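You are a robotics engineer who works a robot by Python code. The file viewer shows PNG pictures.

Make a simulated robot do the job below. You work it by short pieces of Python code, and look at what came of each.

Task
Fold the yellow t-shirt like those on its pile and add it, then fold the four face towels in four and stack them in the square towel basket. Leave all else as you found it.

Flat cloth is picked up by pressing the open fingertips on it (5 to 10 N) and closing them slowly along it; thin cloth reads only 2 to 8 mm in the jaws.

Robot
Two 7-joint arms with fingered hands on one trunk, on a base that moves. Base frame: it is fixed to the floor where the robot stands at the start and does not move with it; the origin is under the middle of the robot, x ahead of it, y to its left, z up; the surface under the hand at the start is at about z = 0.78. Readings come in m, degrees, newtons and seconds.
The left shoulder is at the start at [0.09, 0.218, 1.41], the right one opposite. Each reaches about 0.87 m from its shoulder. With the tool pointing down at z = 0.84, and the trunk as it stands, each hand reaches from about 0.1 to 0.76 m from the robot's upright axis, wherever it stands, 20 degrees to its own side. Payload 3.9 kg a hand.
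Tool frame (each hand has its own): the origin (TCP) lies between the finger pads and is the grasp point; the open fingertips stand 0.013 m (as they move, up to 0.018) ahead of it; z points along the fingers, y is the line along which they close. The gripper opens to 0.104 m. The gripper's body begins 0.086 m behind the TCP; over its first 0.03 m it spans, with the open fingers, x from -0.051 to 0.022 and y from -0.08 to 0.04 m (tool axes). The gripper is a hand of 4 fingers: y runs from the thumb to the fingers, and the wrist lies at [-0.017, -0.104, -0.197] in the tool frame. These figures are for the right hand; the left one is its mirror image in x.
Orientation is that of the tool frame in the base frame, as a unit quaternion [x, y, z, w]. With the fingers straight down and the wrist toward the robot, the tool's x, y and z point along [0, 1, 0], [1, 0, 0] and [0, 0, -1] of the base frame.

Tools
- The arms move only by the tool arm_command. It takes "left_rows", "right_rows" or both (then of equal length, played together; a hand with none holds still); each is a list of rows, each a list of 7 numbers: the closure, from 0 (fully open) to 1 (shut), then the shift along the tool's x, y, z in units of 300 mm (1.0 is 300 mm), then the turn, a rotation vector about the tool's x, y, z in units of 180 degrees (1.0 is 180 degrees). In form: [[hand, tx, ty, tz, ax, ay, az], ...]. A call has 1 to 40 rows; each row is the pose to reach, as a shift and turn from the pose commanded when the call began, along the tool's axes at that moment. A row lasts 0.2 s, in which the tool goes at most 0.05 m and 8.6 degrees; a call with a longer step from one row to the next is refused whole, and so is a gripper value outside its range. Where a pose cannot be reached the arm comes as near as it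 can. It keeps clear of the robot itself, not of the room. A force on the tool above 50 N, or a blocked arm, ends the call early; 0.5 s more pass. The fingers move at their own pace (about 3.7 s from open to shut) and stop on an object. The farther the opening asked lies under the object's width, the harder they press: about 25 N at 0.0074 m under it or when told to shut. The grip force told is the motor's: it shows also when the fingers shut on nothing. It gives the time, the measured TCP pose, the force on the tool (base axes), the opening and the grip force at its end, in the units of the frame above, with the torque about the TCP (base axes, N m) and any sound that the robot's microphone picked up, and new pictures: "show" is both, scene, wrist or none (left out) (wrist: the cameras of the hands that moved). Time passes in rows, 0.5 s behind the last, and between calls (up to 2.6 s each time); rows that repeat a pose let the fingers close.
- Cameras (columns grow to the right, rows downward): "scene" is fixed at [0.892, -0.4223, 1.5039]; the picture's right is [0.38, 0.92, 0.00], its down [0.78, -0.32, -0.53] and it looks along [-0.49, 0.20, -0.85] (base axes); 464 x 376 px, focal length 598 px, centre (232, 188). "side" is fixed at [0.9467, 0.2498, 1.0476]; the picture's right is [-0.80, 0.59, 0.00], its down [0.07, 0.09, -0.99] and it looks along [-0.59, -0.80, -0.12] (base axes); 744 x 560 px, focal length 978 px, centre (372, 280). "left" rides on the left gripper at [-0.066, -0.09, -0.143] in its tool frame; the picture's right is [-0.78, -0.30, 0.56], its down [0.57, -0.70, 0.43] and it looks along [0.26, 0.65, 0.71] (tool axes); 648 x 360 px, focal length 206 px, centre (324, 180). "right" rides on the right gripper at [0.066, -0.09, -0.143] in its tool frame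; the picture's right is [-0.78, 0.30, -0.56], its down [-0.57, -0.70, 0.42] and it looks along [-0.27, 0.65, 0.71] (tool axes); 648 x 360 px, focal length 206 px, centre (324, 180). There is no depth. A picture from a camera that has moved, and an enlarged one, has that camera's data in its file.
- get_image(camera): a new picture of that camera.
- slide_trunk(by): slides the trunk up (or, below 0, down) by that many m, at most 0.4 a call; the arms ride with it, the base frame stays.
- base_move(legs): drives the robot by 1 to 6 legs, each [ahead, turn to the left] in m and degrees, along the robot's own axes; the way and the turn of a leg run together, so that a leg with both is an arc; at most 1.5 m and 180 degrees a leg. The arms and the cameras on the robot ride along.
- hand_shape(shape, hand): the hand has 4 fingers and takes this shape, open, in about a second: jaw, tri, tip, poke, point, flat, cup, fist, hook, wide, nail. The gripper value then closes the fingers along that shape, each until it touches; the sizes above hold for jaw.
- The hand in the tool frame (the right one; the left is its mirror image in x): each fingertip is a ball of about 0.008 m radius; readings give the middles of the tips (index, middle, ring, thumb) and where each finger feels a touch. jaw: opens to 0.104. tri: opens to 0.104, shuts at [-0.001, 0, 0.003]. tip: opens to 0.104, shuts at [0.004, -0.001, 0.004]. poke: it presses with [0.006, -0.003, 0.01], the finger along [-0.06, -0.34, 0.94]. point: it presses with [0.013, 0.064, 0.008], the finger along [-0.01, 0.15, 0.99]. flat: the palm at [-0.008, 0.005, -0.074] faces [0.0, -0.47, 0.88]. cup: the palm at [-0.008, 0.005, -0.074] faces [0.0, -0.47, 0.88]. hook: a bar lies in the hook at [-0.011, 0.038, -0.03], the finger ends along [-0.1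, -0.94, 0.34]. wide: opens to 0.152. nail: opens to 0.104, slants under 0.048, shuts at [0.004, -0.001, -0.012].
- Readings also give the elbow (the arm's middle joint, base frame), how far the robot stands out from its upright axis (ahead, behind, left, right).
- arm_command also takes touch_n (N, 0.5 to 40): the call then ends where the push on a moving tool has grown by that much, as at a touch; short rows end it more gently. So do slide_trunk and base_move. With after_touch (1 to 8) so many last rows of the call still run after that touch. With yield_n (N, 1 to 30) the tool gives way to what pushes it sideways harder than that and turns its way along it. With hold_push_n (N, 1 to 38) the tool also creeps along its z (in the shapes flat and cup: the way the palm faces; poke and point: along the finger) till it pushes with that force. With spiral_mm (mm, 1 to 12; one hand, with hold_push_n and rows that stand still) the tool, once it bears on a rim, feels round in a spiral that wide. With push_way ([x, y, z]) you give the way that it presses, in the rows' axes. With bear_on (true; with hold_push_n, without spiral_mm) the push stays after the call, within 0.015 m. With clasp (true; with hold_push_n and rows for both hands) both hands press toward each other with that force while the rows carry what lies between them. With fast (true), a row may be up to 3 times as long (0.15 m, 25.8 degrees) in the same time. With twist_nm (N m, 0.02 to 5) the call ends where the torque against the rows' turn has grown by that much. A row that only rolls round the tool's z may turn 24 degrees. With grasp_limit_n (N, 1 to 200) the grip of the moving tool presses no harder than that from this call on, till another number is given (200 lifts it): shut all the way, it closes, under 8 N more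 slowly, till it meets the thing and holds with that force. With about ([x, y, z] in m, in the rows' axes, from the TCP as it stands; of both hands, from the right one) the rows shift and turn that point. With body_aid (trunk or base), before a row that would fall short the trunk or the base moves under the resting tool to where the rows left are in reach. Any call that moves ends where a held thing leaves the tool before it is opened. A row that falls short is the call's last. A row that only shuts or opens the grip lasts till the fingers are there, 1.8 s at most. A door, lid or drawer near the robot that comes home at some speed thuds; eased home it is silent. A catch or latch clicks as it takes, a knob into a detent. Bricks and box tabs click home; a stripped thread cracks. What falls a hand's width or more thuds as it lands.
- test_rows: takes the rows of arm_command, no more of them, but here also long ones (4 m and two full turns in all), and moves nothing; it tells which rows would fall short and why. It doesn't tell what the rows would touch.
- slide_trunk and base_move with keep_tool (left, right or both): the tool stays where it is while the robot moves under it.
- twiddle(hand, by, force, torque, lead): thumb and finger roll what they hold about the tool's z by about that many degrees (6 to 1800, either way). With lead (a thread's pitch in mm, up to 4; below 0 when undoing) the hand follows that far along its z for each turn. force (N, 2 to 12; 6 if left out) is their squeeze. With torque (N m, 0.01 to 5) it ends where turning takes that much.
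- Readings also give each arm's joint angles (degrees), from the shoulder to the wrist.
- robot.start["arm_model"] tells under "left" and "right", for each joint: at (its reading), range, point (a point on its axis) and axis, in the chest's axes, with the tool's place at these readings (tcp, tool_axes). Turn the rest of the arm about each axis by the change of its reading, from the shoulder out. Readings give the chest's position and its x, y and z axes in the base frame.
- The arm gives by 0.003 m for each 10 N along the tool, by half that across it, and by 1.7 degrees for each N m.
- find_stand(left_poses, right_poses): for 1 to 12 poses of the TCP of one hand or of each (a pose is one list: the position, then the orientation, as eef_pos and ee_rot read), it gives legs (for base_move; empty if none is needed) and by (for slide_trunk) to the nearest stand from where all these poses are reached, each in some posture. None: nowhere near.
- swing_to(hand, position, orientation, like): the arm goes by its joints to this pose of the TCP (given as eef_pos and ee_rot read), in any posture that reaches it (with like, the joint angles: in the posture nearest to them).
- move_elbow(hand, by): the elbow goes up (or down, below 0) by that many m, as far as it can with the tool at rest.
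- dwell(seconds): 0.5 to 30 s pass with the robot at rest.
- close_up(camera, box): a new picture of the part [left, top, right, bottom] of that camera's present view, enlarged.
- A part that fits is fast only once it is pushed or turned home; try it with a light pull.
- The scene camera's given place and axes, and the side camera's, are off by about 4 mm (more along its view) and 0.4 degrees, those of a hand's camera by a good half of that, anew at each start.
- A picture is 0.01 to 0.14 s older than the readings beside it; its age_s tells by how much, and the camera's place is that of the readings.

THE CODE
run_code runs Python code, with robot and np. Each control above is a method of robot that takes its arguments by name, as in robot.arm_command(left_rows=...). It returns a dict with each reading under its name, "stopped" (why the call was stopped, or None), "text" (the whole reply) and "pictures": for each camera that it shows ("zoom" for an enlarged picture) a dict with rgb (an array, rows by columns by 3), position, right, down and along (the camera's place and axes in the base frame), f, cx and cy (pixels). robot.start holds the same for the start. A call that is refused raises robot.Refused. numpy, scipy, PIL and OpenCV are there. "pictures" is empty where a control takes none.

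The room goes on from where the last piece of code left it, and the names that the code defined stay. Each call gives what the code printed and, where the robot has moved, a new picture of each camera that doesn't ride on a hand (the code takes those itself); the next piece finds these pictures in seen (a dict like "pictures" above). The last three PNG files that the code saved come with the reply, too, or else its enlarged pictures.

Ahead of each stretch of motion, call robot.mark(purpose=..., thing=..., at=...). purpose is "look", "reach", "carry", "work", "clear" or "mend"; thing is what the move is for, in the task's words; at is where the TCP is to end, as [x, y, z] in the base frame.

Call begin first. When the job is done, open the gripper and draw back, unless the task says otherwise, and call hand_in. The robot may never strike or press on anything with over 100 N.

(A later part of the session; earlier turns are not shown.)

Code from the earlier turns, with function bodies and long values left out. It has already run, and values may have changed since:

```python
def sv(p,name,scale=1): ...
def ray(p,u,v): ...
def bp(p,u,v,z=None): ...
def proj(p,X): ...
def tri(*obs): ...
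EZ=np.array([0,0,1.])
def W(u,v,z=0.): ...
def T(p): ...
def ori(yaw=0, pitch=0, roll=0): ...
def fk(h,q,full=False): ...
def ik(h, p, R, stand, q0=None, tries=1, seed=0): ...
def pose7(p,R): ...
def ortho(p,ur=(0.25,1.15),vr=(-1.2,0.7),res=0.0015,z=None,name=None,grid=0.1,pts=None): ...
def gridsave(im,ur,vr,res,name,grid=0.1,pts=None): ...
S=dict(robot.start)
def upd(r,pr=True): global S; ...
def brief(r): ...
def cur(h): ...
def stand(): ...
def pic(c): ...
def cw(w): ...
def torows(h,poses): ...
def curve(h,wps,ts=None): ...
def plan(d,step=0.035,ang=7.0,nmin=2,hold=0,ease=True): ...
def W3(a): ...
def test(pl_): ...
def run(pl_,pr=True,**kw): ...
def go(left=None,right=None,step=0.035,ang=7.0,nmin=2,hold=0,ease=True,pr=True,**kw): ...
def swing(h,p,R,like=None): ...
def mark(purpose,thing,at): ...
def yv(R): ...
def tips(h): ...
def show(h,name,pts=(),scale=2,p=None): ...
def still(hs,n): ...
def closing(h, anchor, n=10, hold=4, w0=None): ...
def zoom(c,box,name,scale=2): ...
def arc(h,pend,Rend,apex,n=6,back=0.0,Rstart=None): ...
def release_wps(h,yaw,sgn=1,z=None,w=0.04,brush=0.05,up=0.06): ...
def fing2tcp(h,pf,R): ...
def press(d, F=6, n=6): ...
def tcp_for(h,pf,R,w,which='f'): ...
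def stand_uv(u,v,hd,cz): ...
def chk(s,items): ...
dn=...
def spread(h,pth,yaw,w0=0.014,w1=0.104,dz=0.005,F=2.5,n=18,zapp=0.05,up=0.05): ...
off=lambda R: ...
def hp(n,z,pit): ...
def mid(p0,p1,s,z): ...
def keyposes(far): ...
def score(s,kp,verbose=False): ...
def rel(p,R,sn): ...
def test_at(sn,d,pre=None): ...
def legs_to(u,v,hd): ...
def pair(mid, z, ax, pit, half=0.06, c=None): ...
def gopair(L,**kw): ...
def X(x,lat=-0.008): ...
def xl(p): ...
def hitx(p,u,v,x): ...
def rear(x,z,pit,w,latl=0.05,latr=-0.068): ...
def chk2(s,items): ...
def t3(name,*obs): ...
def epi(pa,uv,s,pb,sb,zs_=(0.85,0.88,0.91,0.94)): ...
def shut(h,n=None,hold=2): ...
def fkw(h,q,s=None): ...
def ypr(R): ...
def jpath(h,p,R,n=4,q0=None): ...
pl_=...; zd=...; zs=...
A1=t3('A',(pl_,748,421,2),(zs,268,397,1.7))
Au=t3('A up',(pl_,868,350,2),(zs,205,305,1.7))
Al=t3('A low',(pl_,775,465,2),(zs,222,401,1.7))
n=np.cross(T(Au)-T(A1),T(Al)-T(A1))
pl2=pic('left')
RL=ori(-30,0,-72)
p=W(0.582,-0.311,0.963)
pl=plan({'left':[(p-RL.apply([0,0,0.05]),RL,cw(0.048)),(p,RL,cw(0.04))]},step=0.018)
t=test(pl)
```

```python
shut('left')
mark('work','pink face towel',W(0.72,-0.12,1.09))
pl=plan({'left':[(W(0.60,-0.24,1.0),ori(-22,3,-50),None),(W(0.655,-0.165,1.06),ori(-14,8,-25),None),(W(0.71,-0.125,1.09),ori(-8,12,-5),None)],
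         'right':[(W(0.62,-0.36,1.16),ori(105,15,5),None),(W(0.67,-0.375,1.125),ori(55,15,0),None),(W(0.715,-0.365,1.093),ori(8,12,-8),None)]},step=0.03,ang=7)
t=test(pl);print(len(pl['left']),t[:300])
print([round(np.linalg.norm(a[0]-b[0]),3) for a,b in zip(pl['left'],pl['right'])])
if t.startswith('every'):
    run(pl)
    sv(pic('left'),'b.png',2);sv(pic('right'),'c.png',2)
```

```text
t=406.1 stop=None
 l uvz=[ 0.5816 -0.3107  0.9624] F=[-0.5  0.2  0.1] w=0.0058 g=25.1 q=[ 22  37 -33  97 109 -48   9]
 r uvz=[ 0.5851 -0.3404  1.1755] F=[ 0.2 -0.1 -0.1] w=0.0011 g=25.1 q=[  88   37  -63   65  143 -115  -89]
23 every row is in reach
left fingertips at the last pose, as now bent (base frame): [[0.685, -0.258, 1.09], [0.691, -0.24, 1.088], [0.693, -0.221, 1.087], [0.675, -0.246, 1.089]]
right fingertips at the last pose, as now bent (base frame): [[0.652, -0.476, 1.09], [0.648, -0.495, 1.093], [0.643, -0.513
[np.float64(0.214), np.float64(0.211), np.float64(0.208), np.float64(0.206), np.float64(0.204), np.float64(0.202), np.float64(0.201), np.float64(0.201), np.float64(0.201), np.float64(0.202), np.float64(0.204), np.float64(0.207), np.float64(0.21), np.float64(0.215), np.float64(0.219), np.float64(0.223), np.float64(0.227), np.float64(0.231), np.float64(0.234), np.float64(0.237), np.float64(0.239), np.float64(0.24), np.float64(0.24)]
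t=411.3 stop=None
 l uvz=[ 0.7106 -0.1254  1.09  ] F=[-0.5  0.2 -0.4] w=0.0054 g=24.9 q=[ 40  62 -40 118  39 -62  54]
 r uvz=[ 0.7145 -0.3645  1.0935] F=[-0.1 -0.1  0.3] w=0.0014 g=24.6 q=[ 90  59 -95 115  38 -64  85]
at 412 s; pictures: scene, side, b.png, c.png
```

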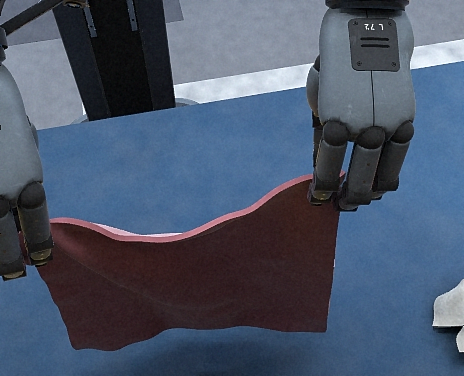

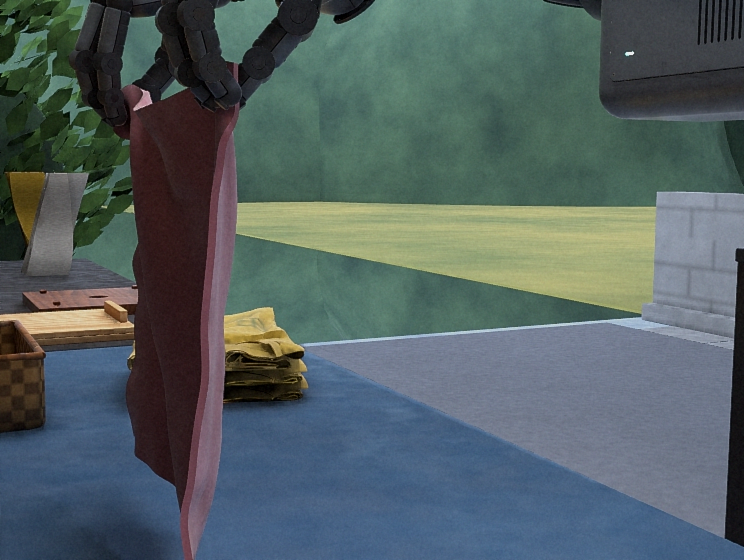

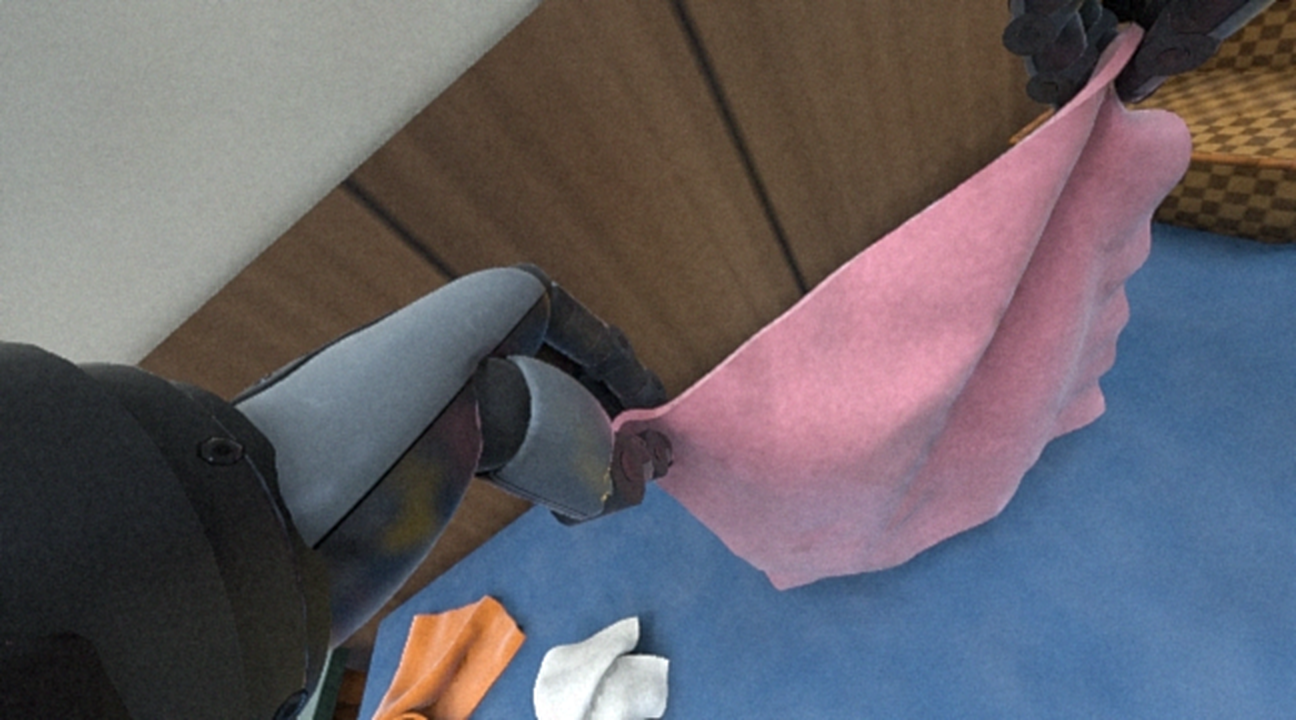

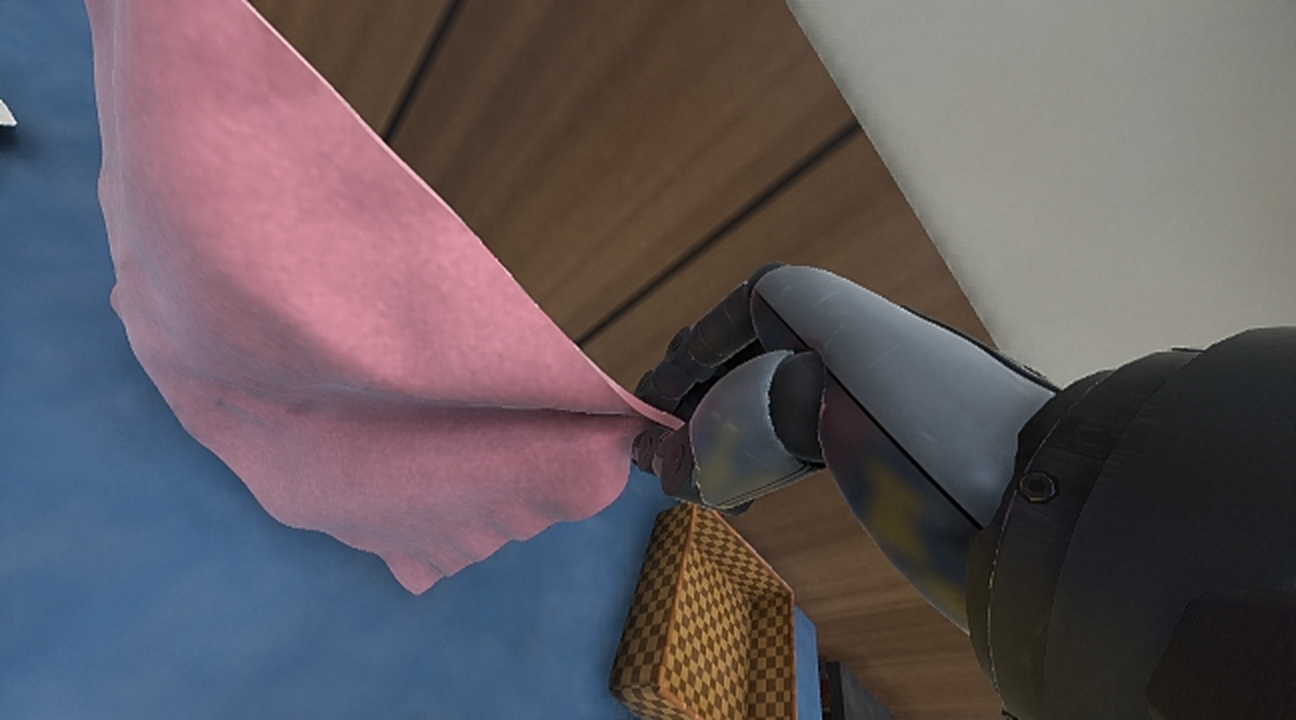

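```python
ps=pic('scene');sd=pic('side');pl_=pic('left');pr=pic('right')
BL=t3('BL',(ps,326,332,1),(pl_,781,589,2),(pr,112,297,2))
BR=t3('BR',(ps,75,349,1),(sd,135,455,1),(pl_,1103,412,2),(pr,417,594,2))
print(np.linalg.norm(BL-BR))
zoom('side',[40,0,340,200],'a.png',1.5)
sv(ps,'b.png',2)
```

```text
BL [ 0.746 -0.098  0.818] 4.1
BR [ 0.712 -0.39   0.812] 7.2
0.2932588823302742
at 414 s; pictures: a.png, b.png
```

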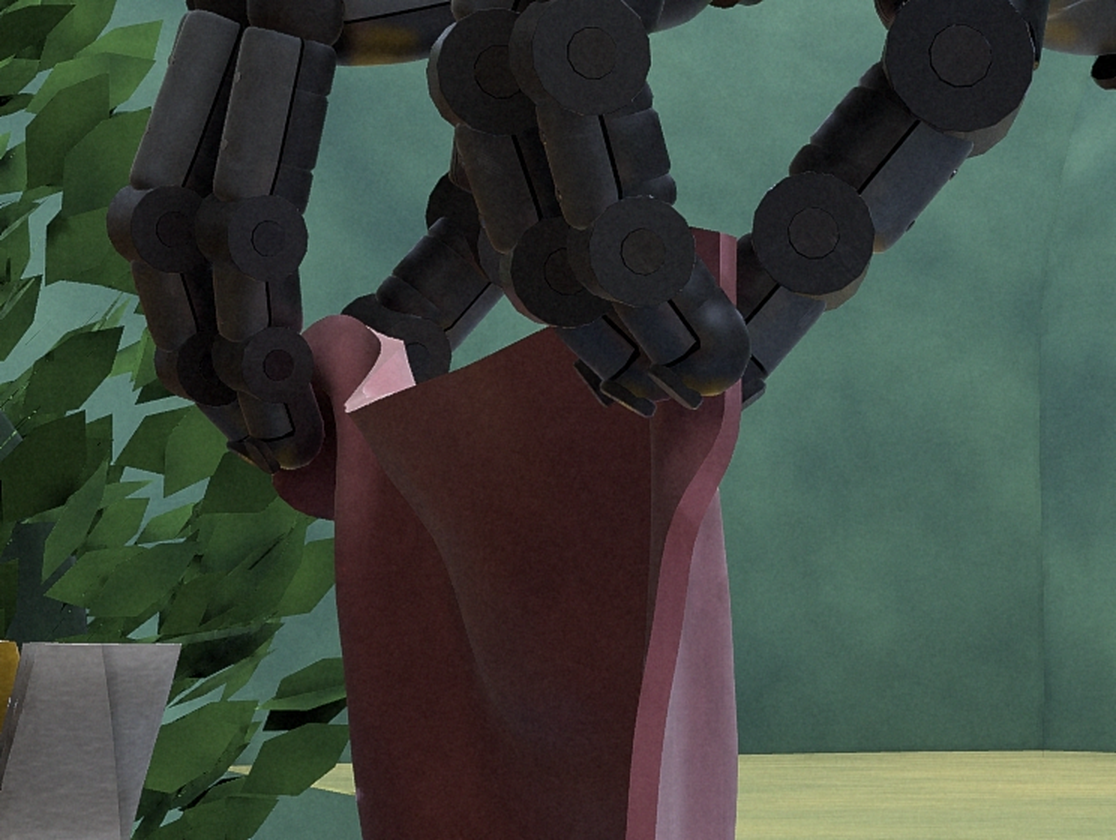

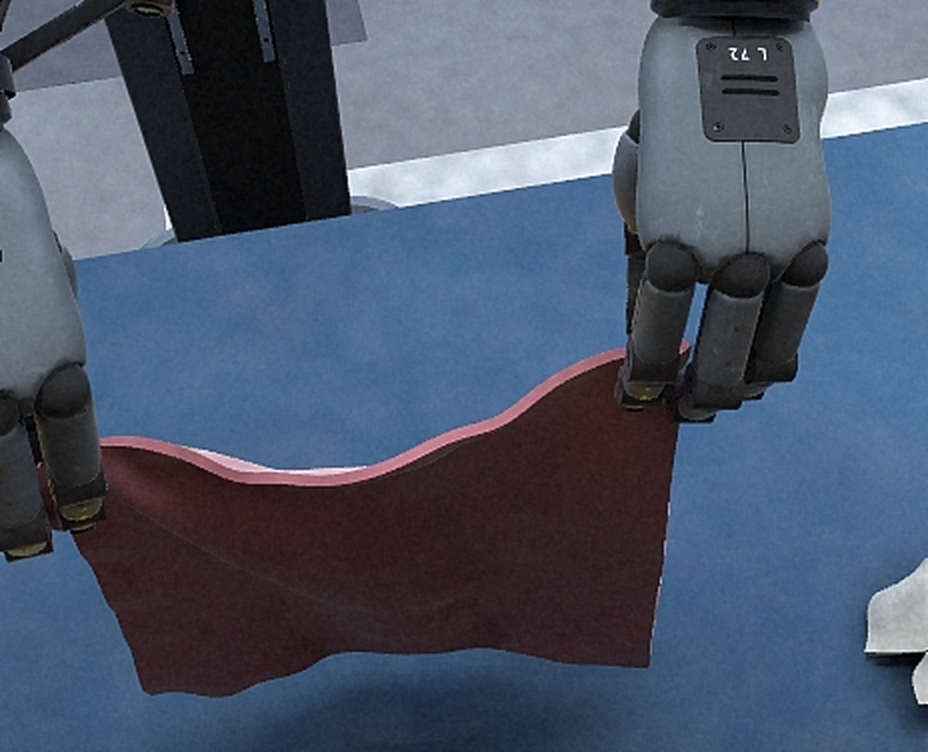

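```python
def two(u,z,pit,vm=-0.245,half=0.133,c=None,du=0.0,rl=-5,rr=-8):
    return (W(u-0.002+du,vm+half,z-0.002),ori(-6,pit,rl),c),(W(u+0.002-du,vm-half,z+0.002),ori(6,pit,rr),c)
L=[two(0.70,1.062,15,half=0.13),two(0.655,1.02,18),two(0.60,0.97,15),two(0.56,0.93,5)]
mark('work','pink face towel',L[-1][0][0])
pl,ok=gopair(L,step=0.02)
if ok:
    run(pl)
    ps=pic('scene');ortho(ps,(0.45,0.8),(-0.48,-0.02),0.0005,0.782,'a.png',0.02)
    sv(pic('left'),'b.png',2)
```

```text
13 every row is in reach
t=416.8 stop=None
 l uvz=[ 0.5581 -0.1119  0.927 ] F=[-0.7 -2.1  0.1] w=0.0050 g=24.8 q=[  9  67 -45 132  12 -56  68]
 r uvz=[ 0.5614 -0.3777  0.932 ] F=[0.5 2.1 0.2] w=0.0014 g=25.3 q=[  73   58 -107  130   17  -74  104]
at 417 s; pictures: scene, side, a.png, b.png
```

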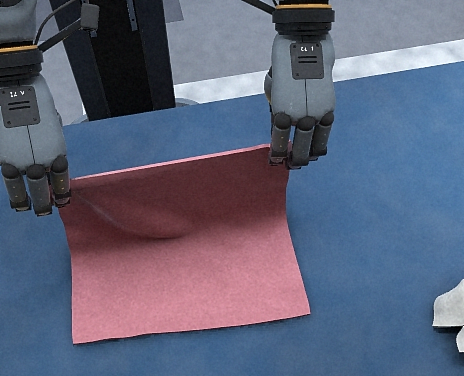

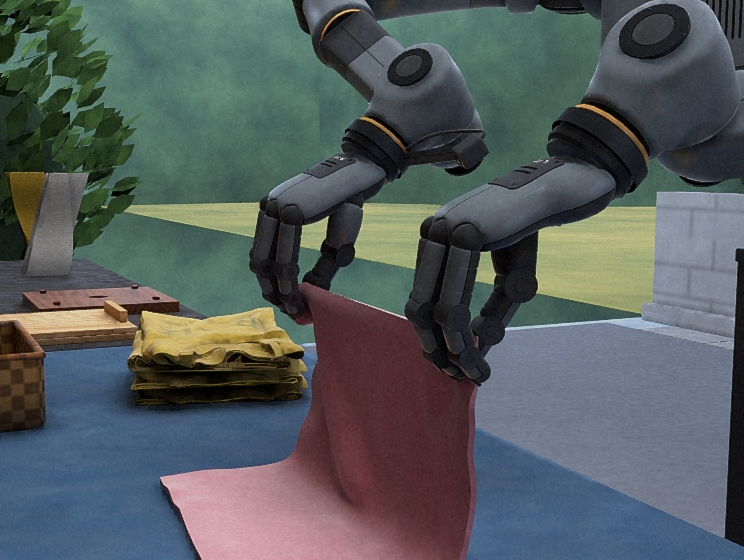

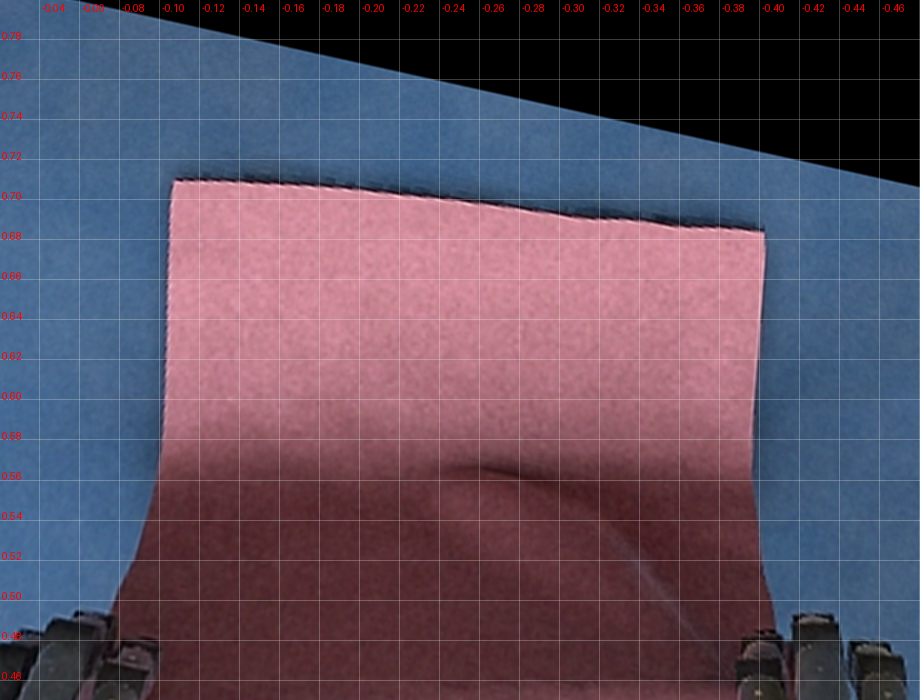

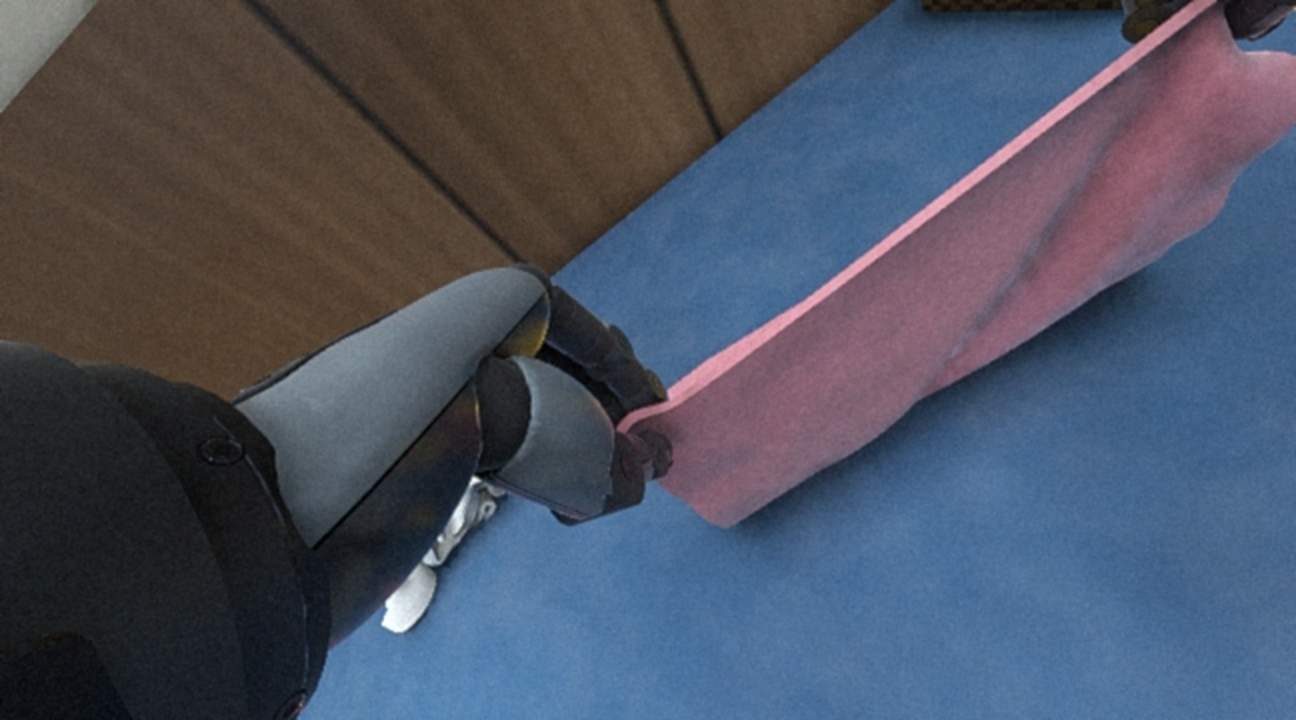

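```python
def two2(pl_,pr_,z,pit,c=None,yl=-8,yr=2,rl=-3,rr=-10):
    return (W(pl_[0],pl_[1],z-0.002),ori(yl,pit,rl),c),(W(pr_[0],pr_[1],z+0.002),ori(yr,pit,rr),c)
gl=np.array([0.675,-0.116]);gr=np.array([0.661,-0.374]);d=np.array([0.997,-0.06])
L=[two2(gl-0.10*d,gr-0.09*d,0.915,-5),two2(gl-0.055*d,gr-0.05*d,0.89,-17),two2(gl-0.018*d,gr-0.016*d,0.853,-28),two2(gl,gr,0.82,-35)]
mark('work','pink face towel',L[-1][0][0])
pl,ok=gopair(L,step=0.018,ang=5)
if ok:
    run(pl)
    ps=pic('scene');ortho(ps,(0.45,0.8),(-0.48,-0.02),0.0005,0.785,'a.png',0.02)
    sv(pic('left'),'b.png',2);sv(pic('right'),'c.png',2)
```

```text
12 every row is in reach
t=420.0 stop=None
 l uvz=[ 0.6745 -0.1168  0.8184] F=[-0.3 -0.2 -0.1] w=0.0054 g=25.1 q=[ 49  33 -58  65  63 -74  30]
 r uvz=[ 0.6607 -0.3744  0.8223] F=[ 0.9 -0.2  0.3] w=0.0014 g=24.8 q=[ 73  27 -96  67  81 -66  52]
at 420 s; pictures: scene, side, a.png, b.png, c.png
```

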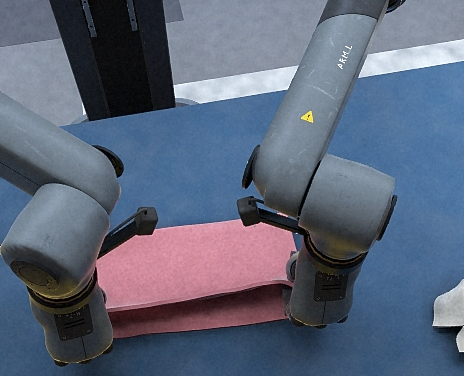

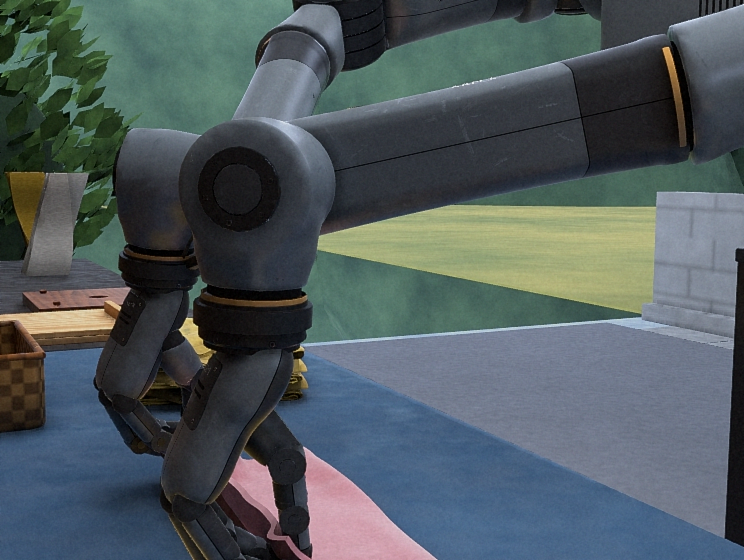

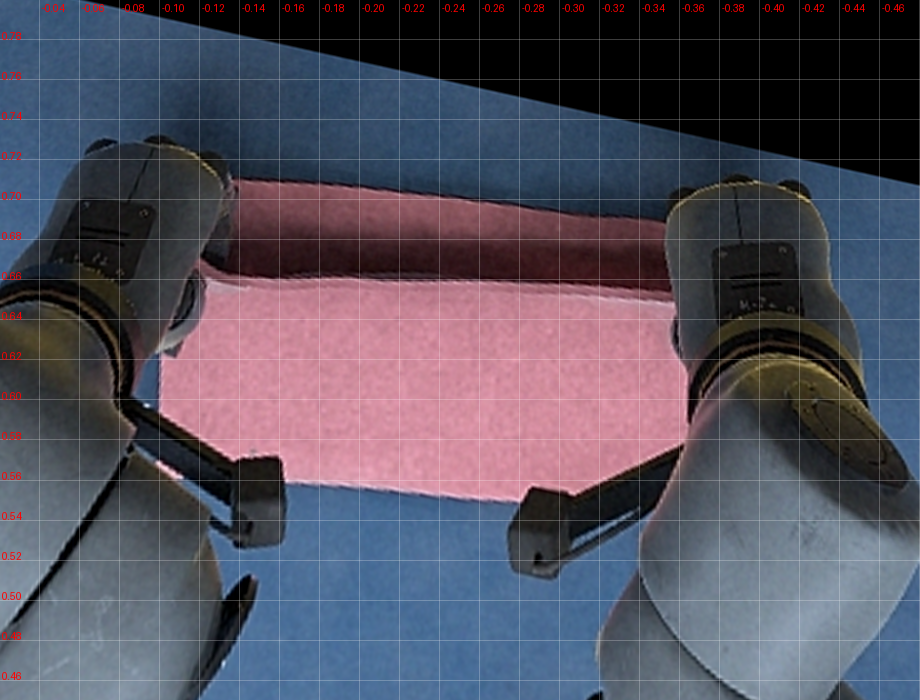

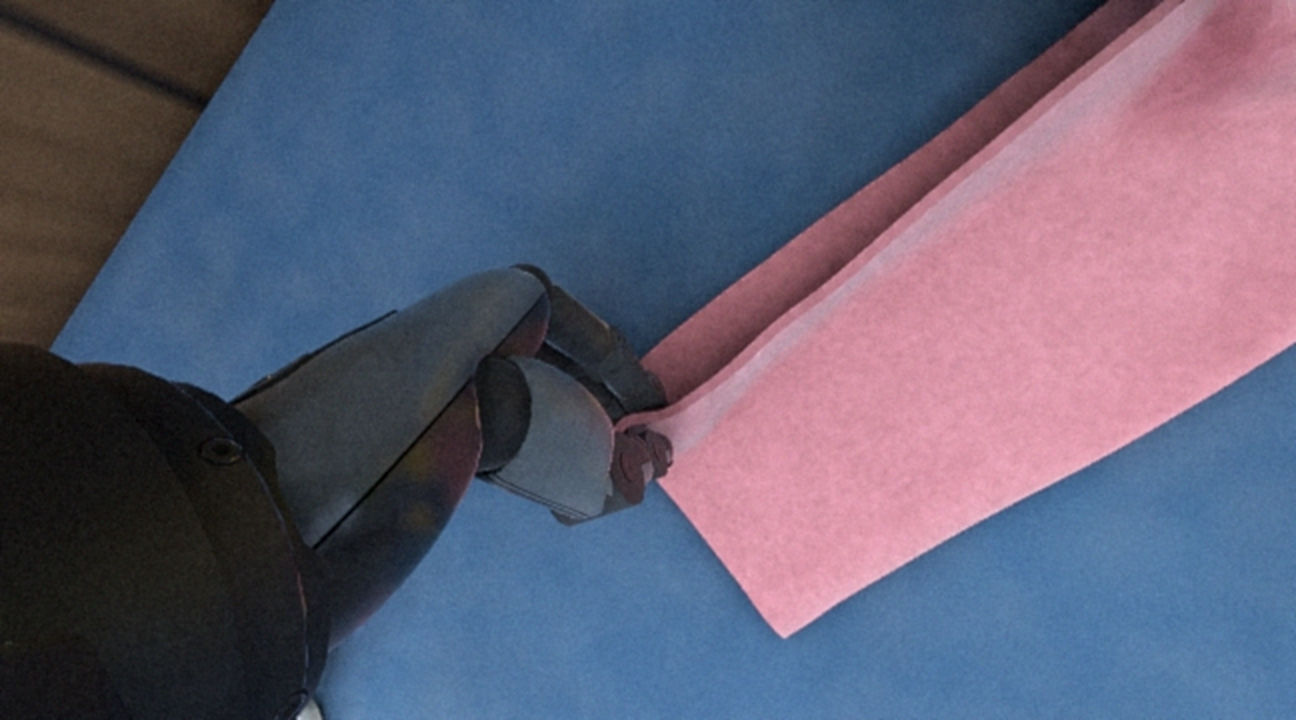

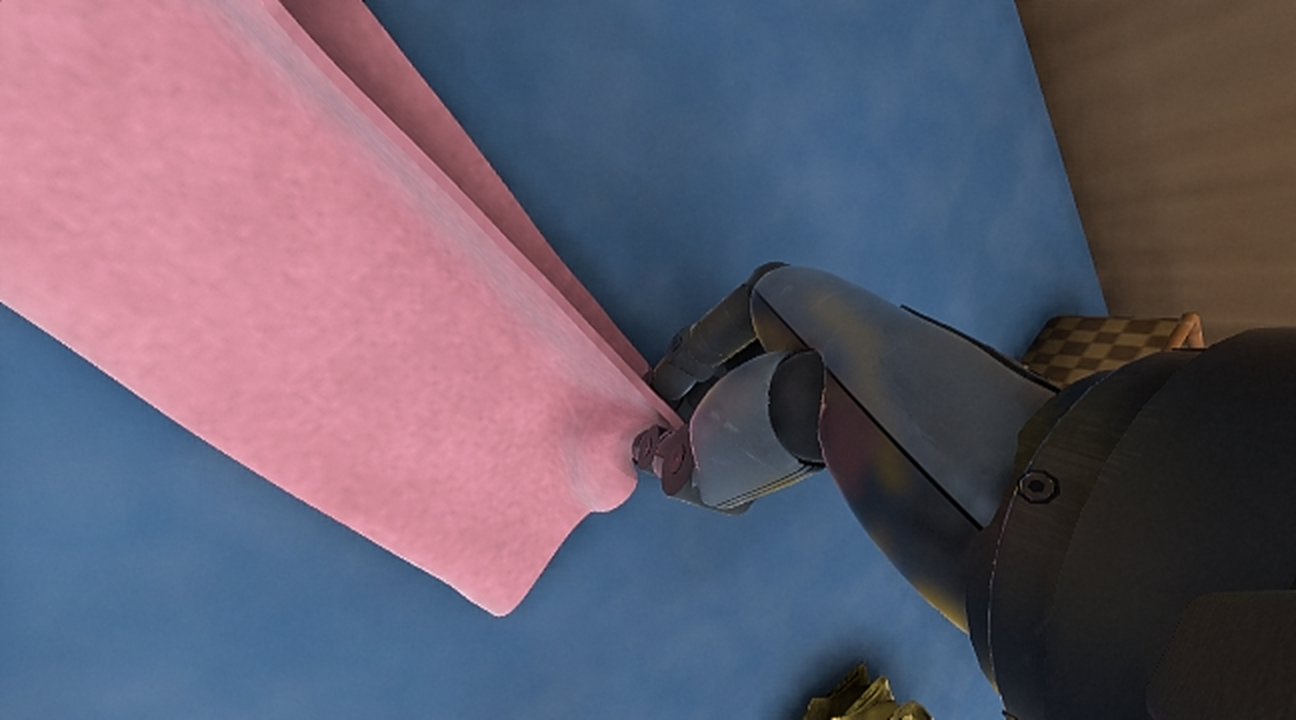

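```python
def slip(h,d,w=0.026,far=0.045):
    p,R=cur(h);y=R.apply([0,1,0]);a=p-y*w/2*0.8+d*0.008
    return [(a,R,cw(w)),(a+d*far+0.006*EZ,R,None)]
dd=W(0.997,-0.06,0)
wl=slip('left',dd);wr=slip('right',dd)
mark('clear','pink face towel',wl[-1][0])
pl=plan({'left':wl,'right':wr},step=0.008,nmin=10);t=test(pl);print(len(pl['left']),t[:100])
if t.startswith('every'):
    run(pl)
    pl=plan({'left':[(wl[-1][0]+0.04*EZ,ori(-8,-25),None),(W(0.66,0.02,0.93),ori(-10,0),cw(0.035))],'right':[(wr[-1][0]+0.04*EZ,ori(10,-25,-5),None),(W(0.63,-0.40,0.92),ori(50,0),cw(0.045))]},step=0.03)
    t=test(pl);print(t[:100])
    if t.startswith('every'): run(pl)
    ps=pic('scene');ortho(ps,(0.45,0.8),(-0.48,-0.02),0.0005,0.787,'a.png',0.02)
    sv(pic('right'),'c.png',2)
```

```text
10 every row is in reach
left fingertips at the last pose, as now bent (base frame): [[0.691, -0.252, 0
t=422.6 stop=None
 l uvz=[ 0.7189 -0.1193  0.8292] F=[-0.3  0.   0. ] w=0.0252 g=0.1 q=[ 58  24 -58  45  66 -73  21]
 r uvz=[ 0.7053 -0.3778  0.8339] F=[ 0.4 -0.3  0.2] w=0.0274 g=0.0 q=[ 73  18 -93  47  84 -68  40]
every row is in reach
left fingertips at the last pose, as now bent (base frame): [[0.67, -0.111, 0.
t=425.2 stop=None
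 l uvz=[0.6609 0.0203 0.9315] F=[-0.6  0.4  0.1] w=0.0335 g=0.1 q=[ 24  74 -44 110  47 -46  40]
 r uvz=[ 0.63   -0.3997  0.9202] F=[0.2 0.  0.1] w=0.0443 g=0.0 q=[ 69  67 -95 114  58 -26  28]
at 425 s; pictures: scene, side, a.png, c.png
```

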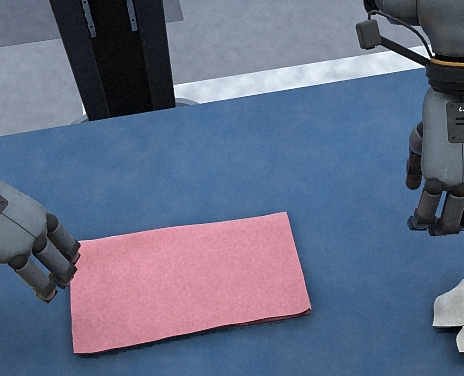

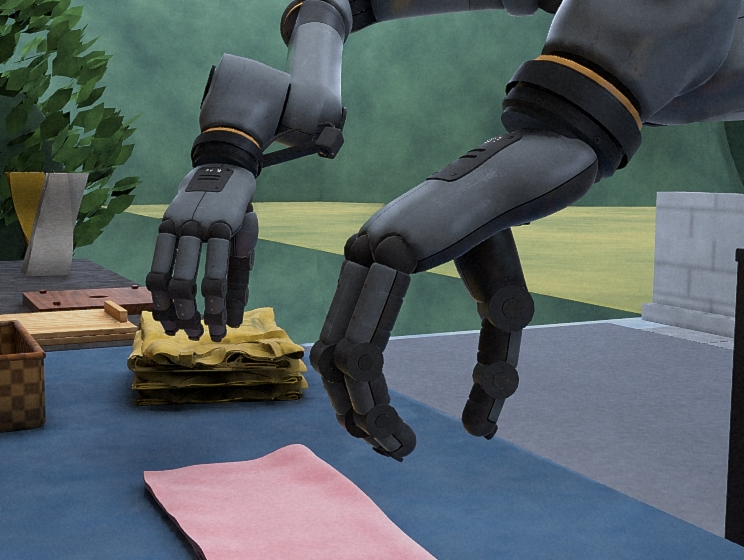

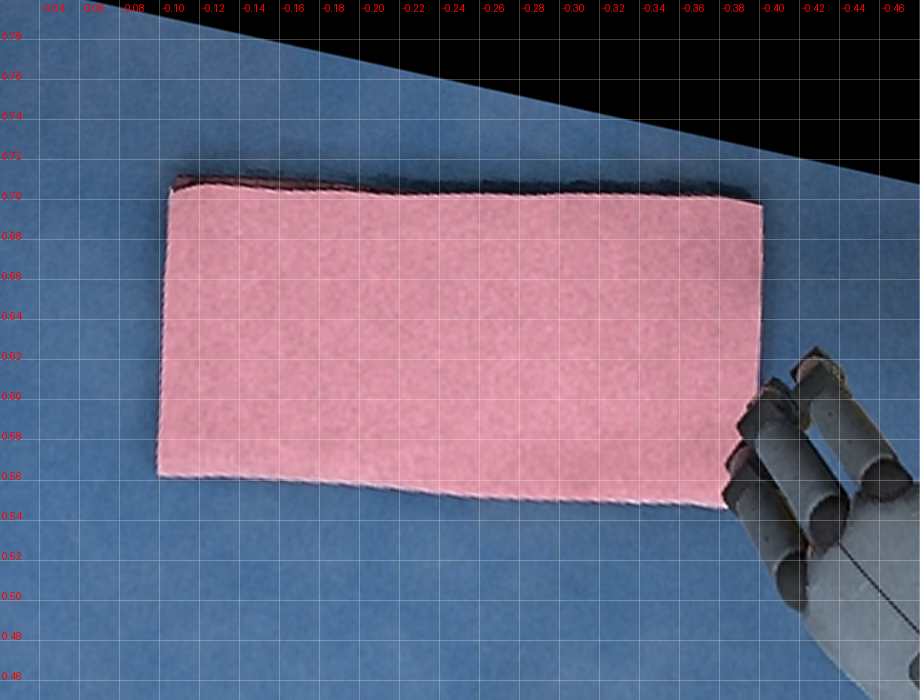

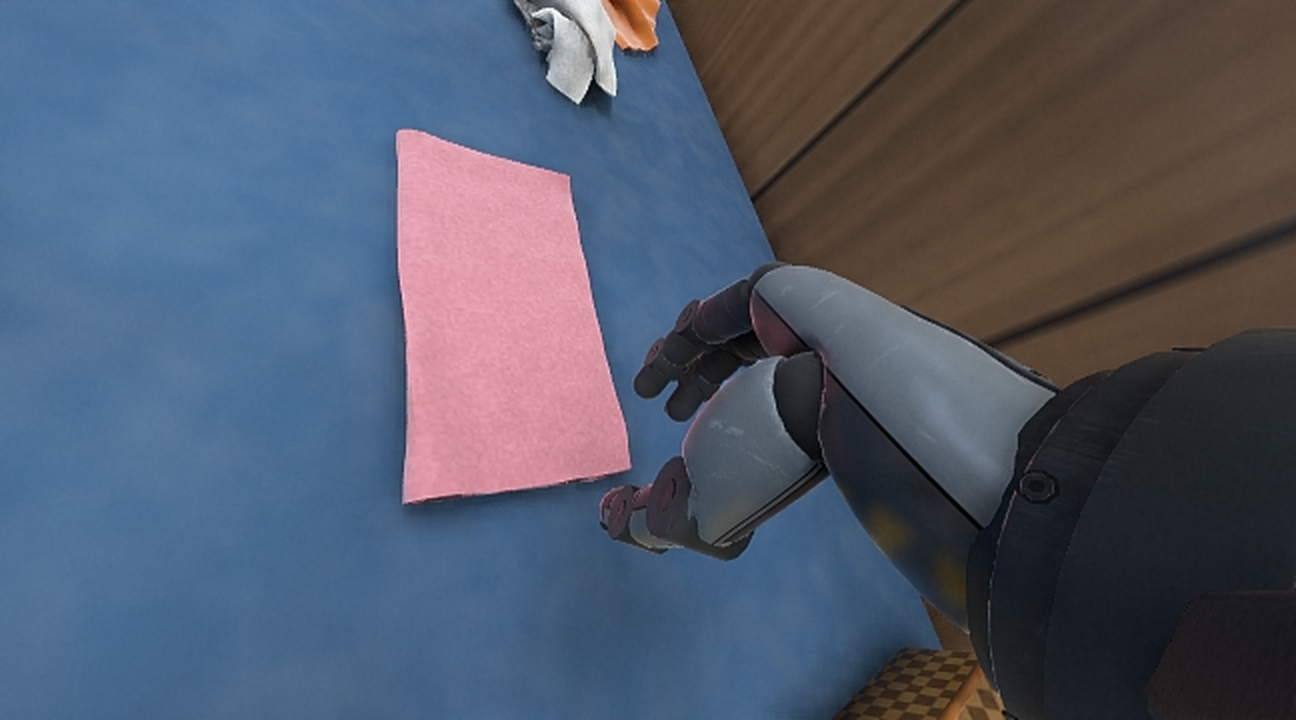

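```python
pr=pic('right')
cs=[T(bp(pr,u/2,v/2,z)) for u,v,z in [(398,130,0.795),(569,176,0.787),(631,468,0.787),(403,503,0.795)]]
print(np.round(cs,3),np.round(np.mean(cs,0),3))
RR=ori(88,0);w0=0.05
p=W(0.632,-0.243,0.815)
mark('reach','pink face towel',p)
pl=plan({'right':[(W(0.632,-0.27,0.86),ori(84,0),cw(w0)),(p,RR,cw(w0))]},step=0.03)
t=test(pl);print(t[:100])
if t.startswith('every'):
    run(pl)
    ps=pic('scene');ortho(ps,(0.45,0.8),(-0.48,-0.02),0.0005,0.787,'a.png',0.02)
    pr=show('right','c.png',dn('right',0.79))
    ortho(pr,(0.45,0.8),(-0.48,-0.02),0.0005,0.787,'b.png',0.02)
```

```text
[[ 0.57  -0.097  0.795]
 [ 0.729 -0.082  0.787]
 [ 0.713 -0.393  0.787]
 [ 0.555 -0.387  0.795]] [ 0.642 -0.24   0.791]
every row is in reach
right fingertips at the last pose, as now bent (base frame): [[0.578, -0.318, 
t=427.3 stop=None
 l uvz=[0.6604 0.0202 0.9315] F=[-0.4  0.2  0. ] w=0.0335 g=0.0 q=[ 24  74 -43 110  47 -46  40]
 r uvz=[ 0.6317 -0.2432  0.8152] F=[0.  0.  0.3] w=0.0490 g=0.0 q=[ 67  29 -89  75 105 -35 -44]
at 427 s; pictures: scene, side, a.png, c.png, b.png
```

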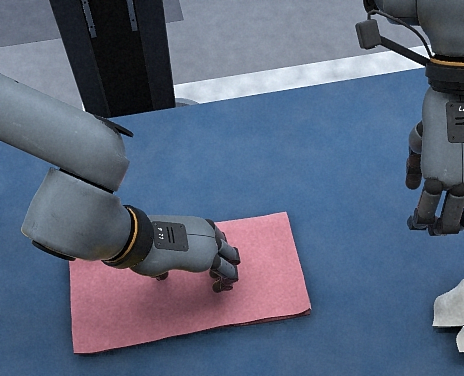

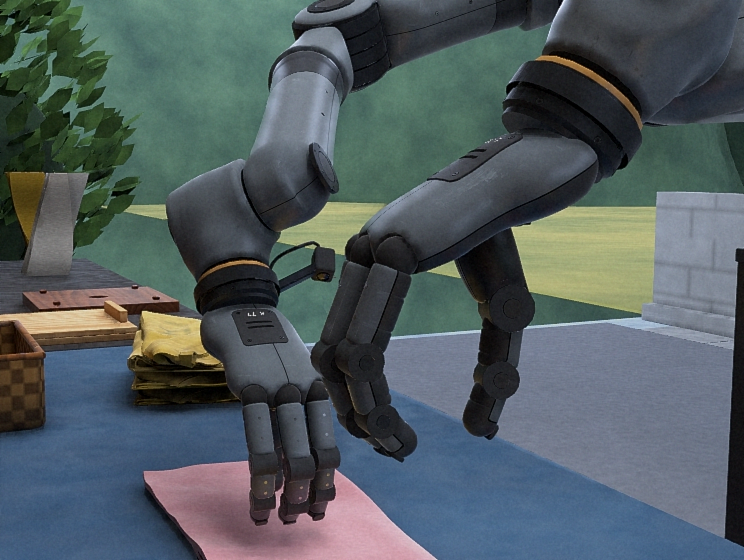

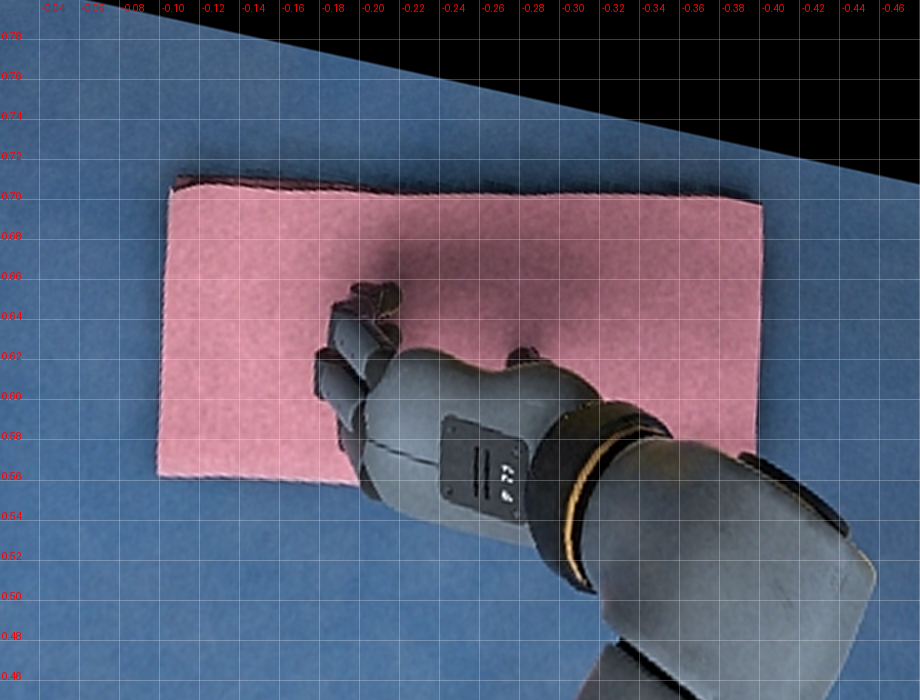

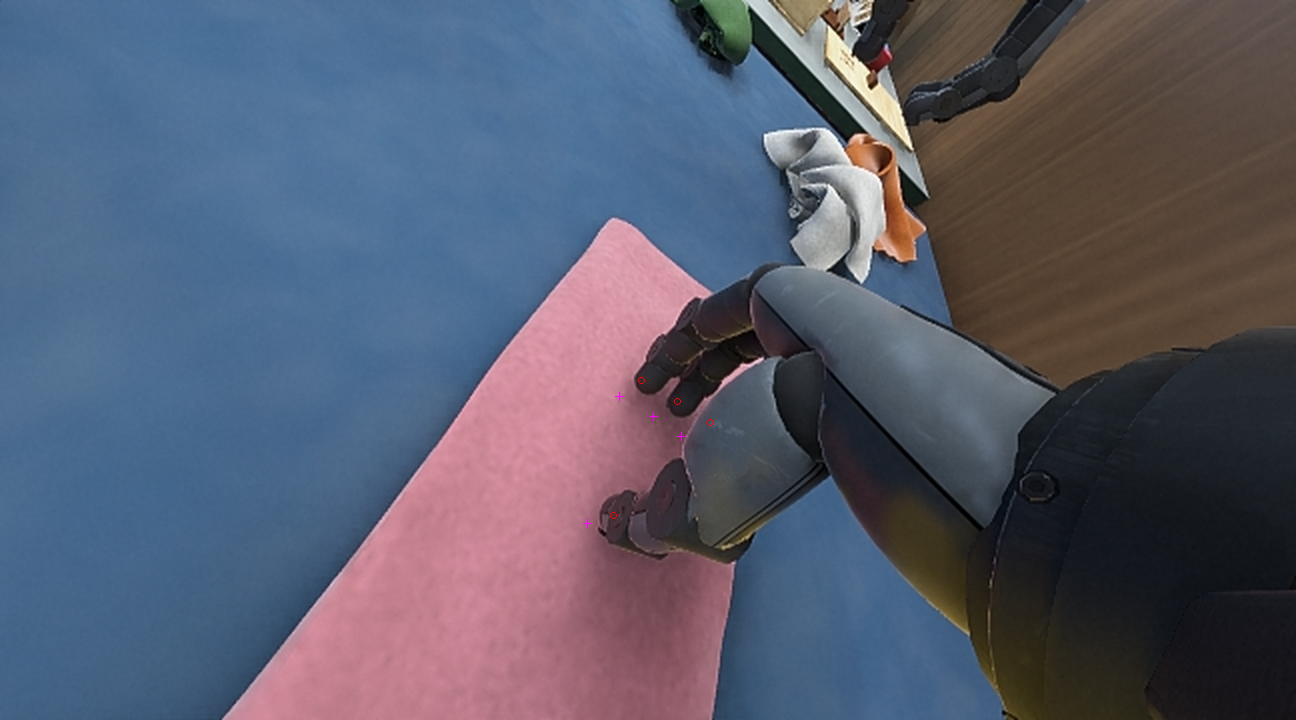

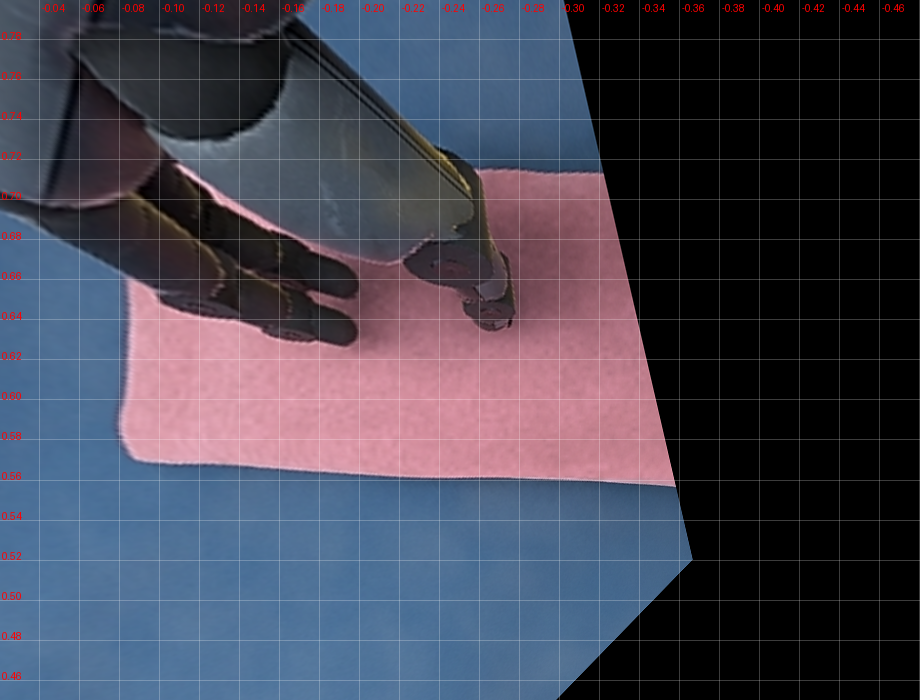

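```python
p=W(0.636,-0.2505,0.805)
pl=plan({'right':[(p,RR,None)]},step=0.012,nmin=2,hold=6)
run(pl,hold_push_n=7)
if S['right_force'][2]<4.5: run(still(['right'],4),hold_push_n=7)
run({'right':closing('right',0,13,3)},hold_push_n=7)
ps=pic('scene');ortho(ps,(0.45,0.8),(-0.48,-0.02),0.0005,0.787,'a.png',0.02)
zoom('right',[160,90,420,330],'c.png',1.5);print(S['right_fingertips'])
```

```text
t=429.5 stop=None
 l uvz=[0.6597 0.0204 0.9317] F=[-0.5  0.3 -0.1] w=0.0335 g=0.1 q=[ 24  74 -43 110  47 -46  40]
 r uvz=[ 0.6356 -0.2487  0.8004] F=[-1.   1.8  6.9] w=0.0500 g=0.0 q=[ 65  28 -87  72 105 -35 -48]
  off right [-0.0004  0.0018 -0.0046] 0.4
t=433.1 stop=None
 l uvz=[0.6596 0.0202 0.9318] F=[-0.6  0.1 -0.2] w=0.0335 g=0.1 q=[ 24  74 -43 110  47 -46  40]
 r uvz=[ 0.6361 -0.2487  0.8001] F=[-0.4  1.4  7.7] w=0.0122 g=25.0 q=[ 65  27 -87  72 105 -35 -48]
[[0.0081, 0.015, 0.0036], [-0.0105, 0.016, 0.0048], [-0.0293, 0.0107, 0.0], [0.0008, -0.006, 0.001]]
at 433 s; pictures: scene, side, a.png, c.png
```

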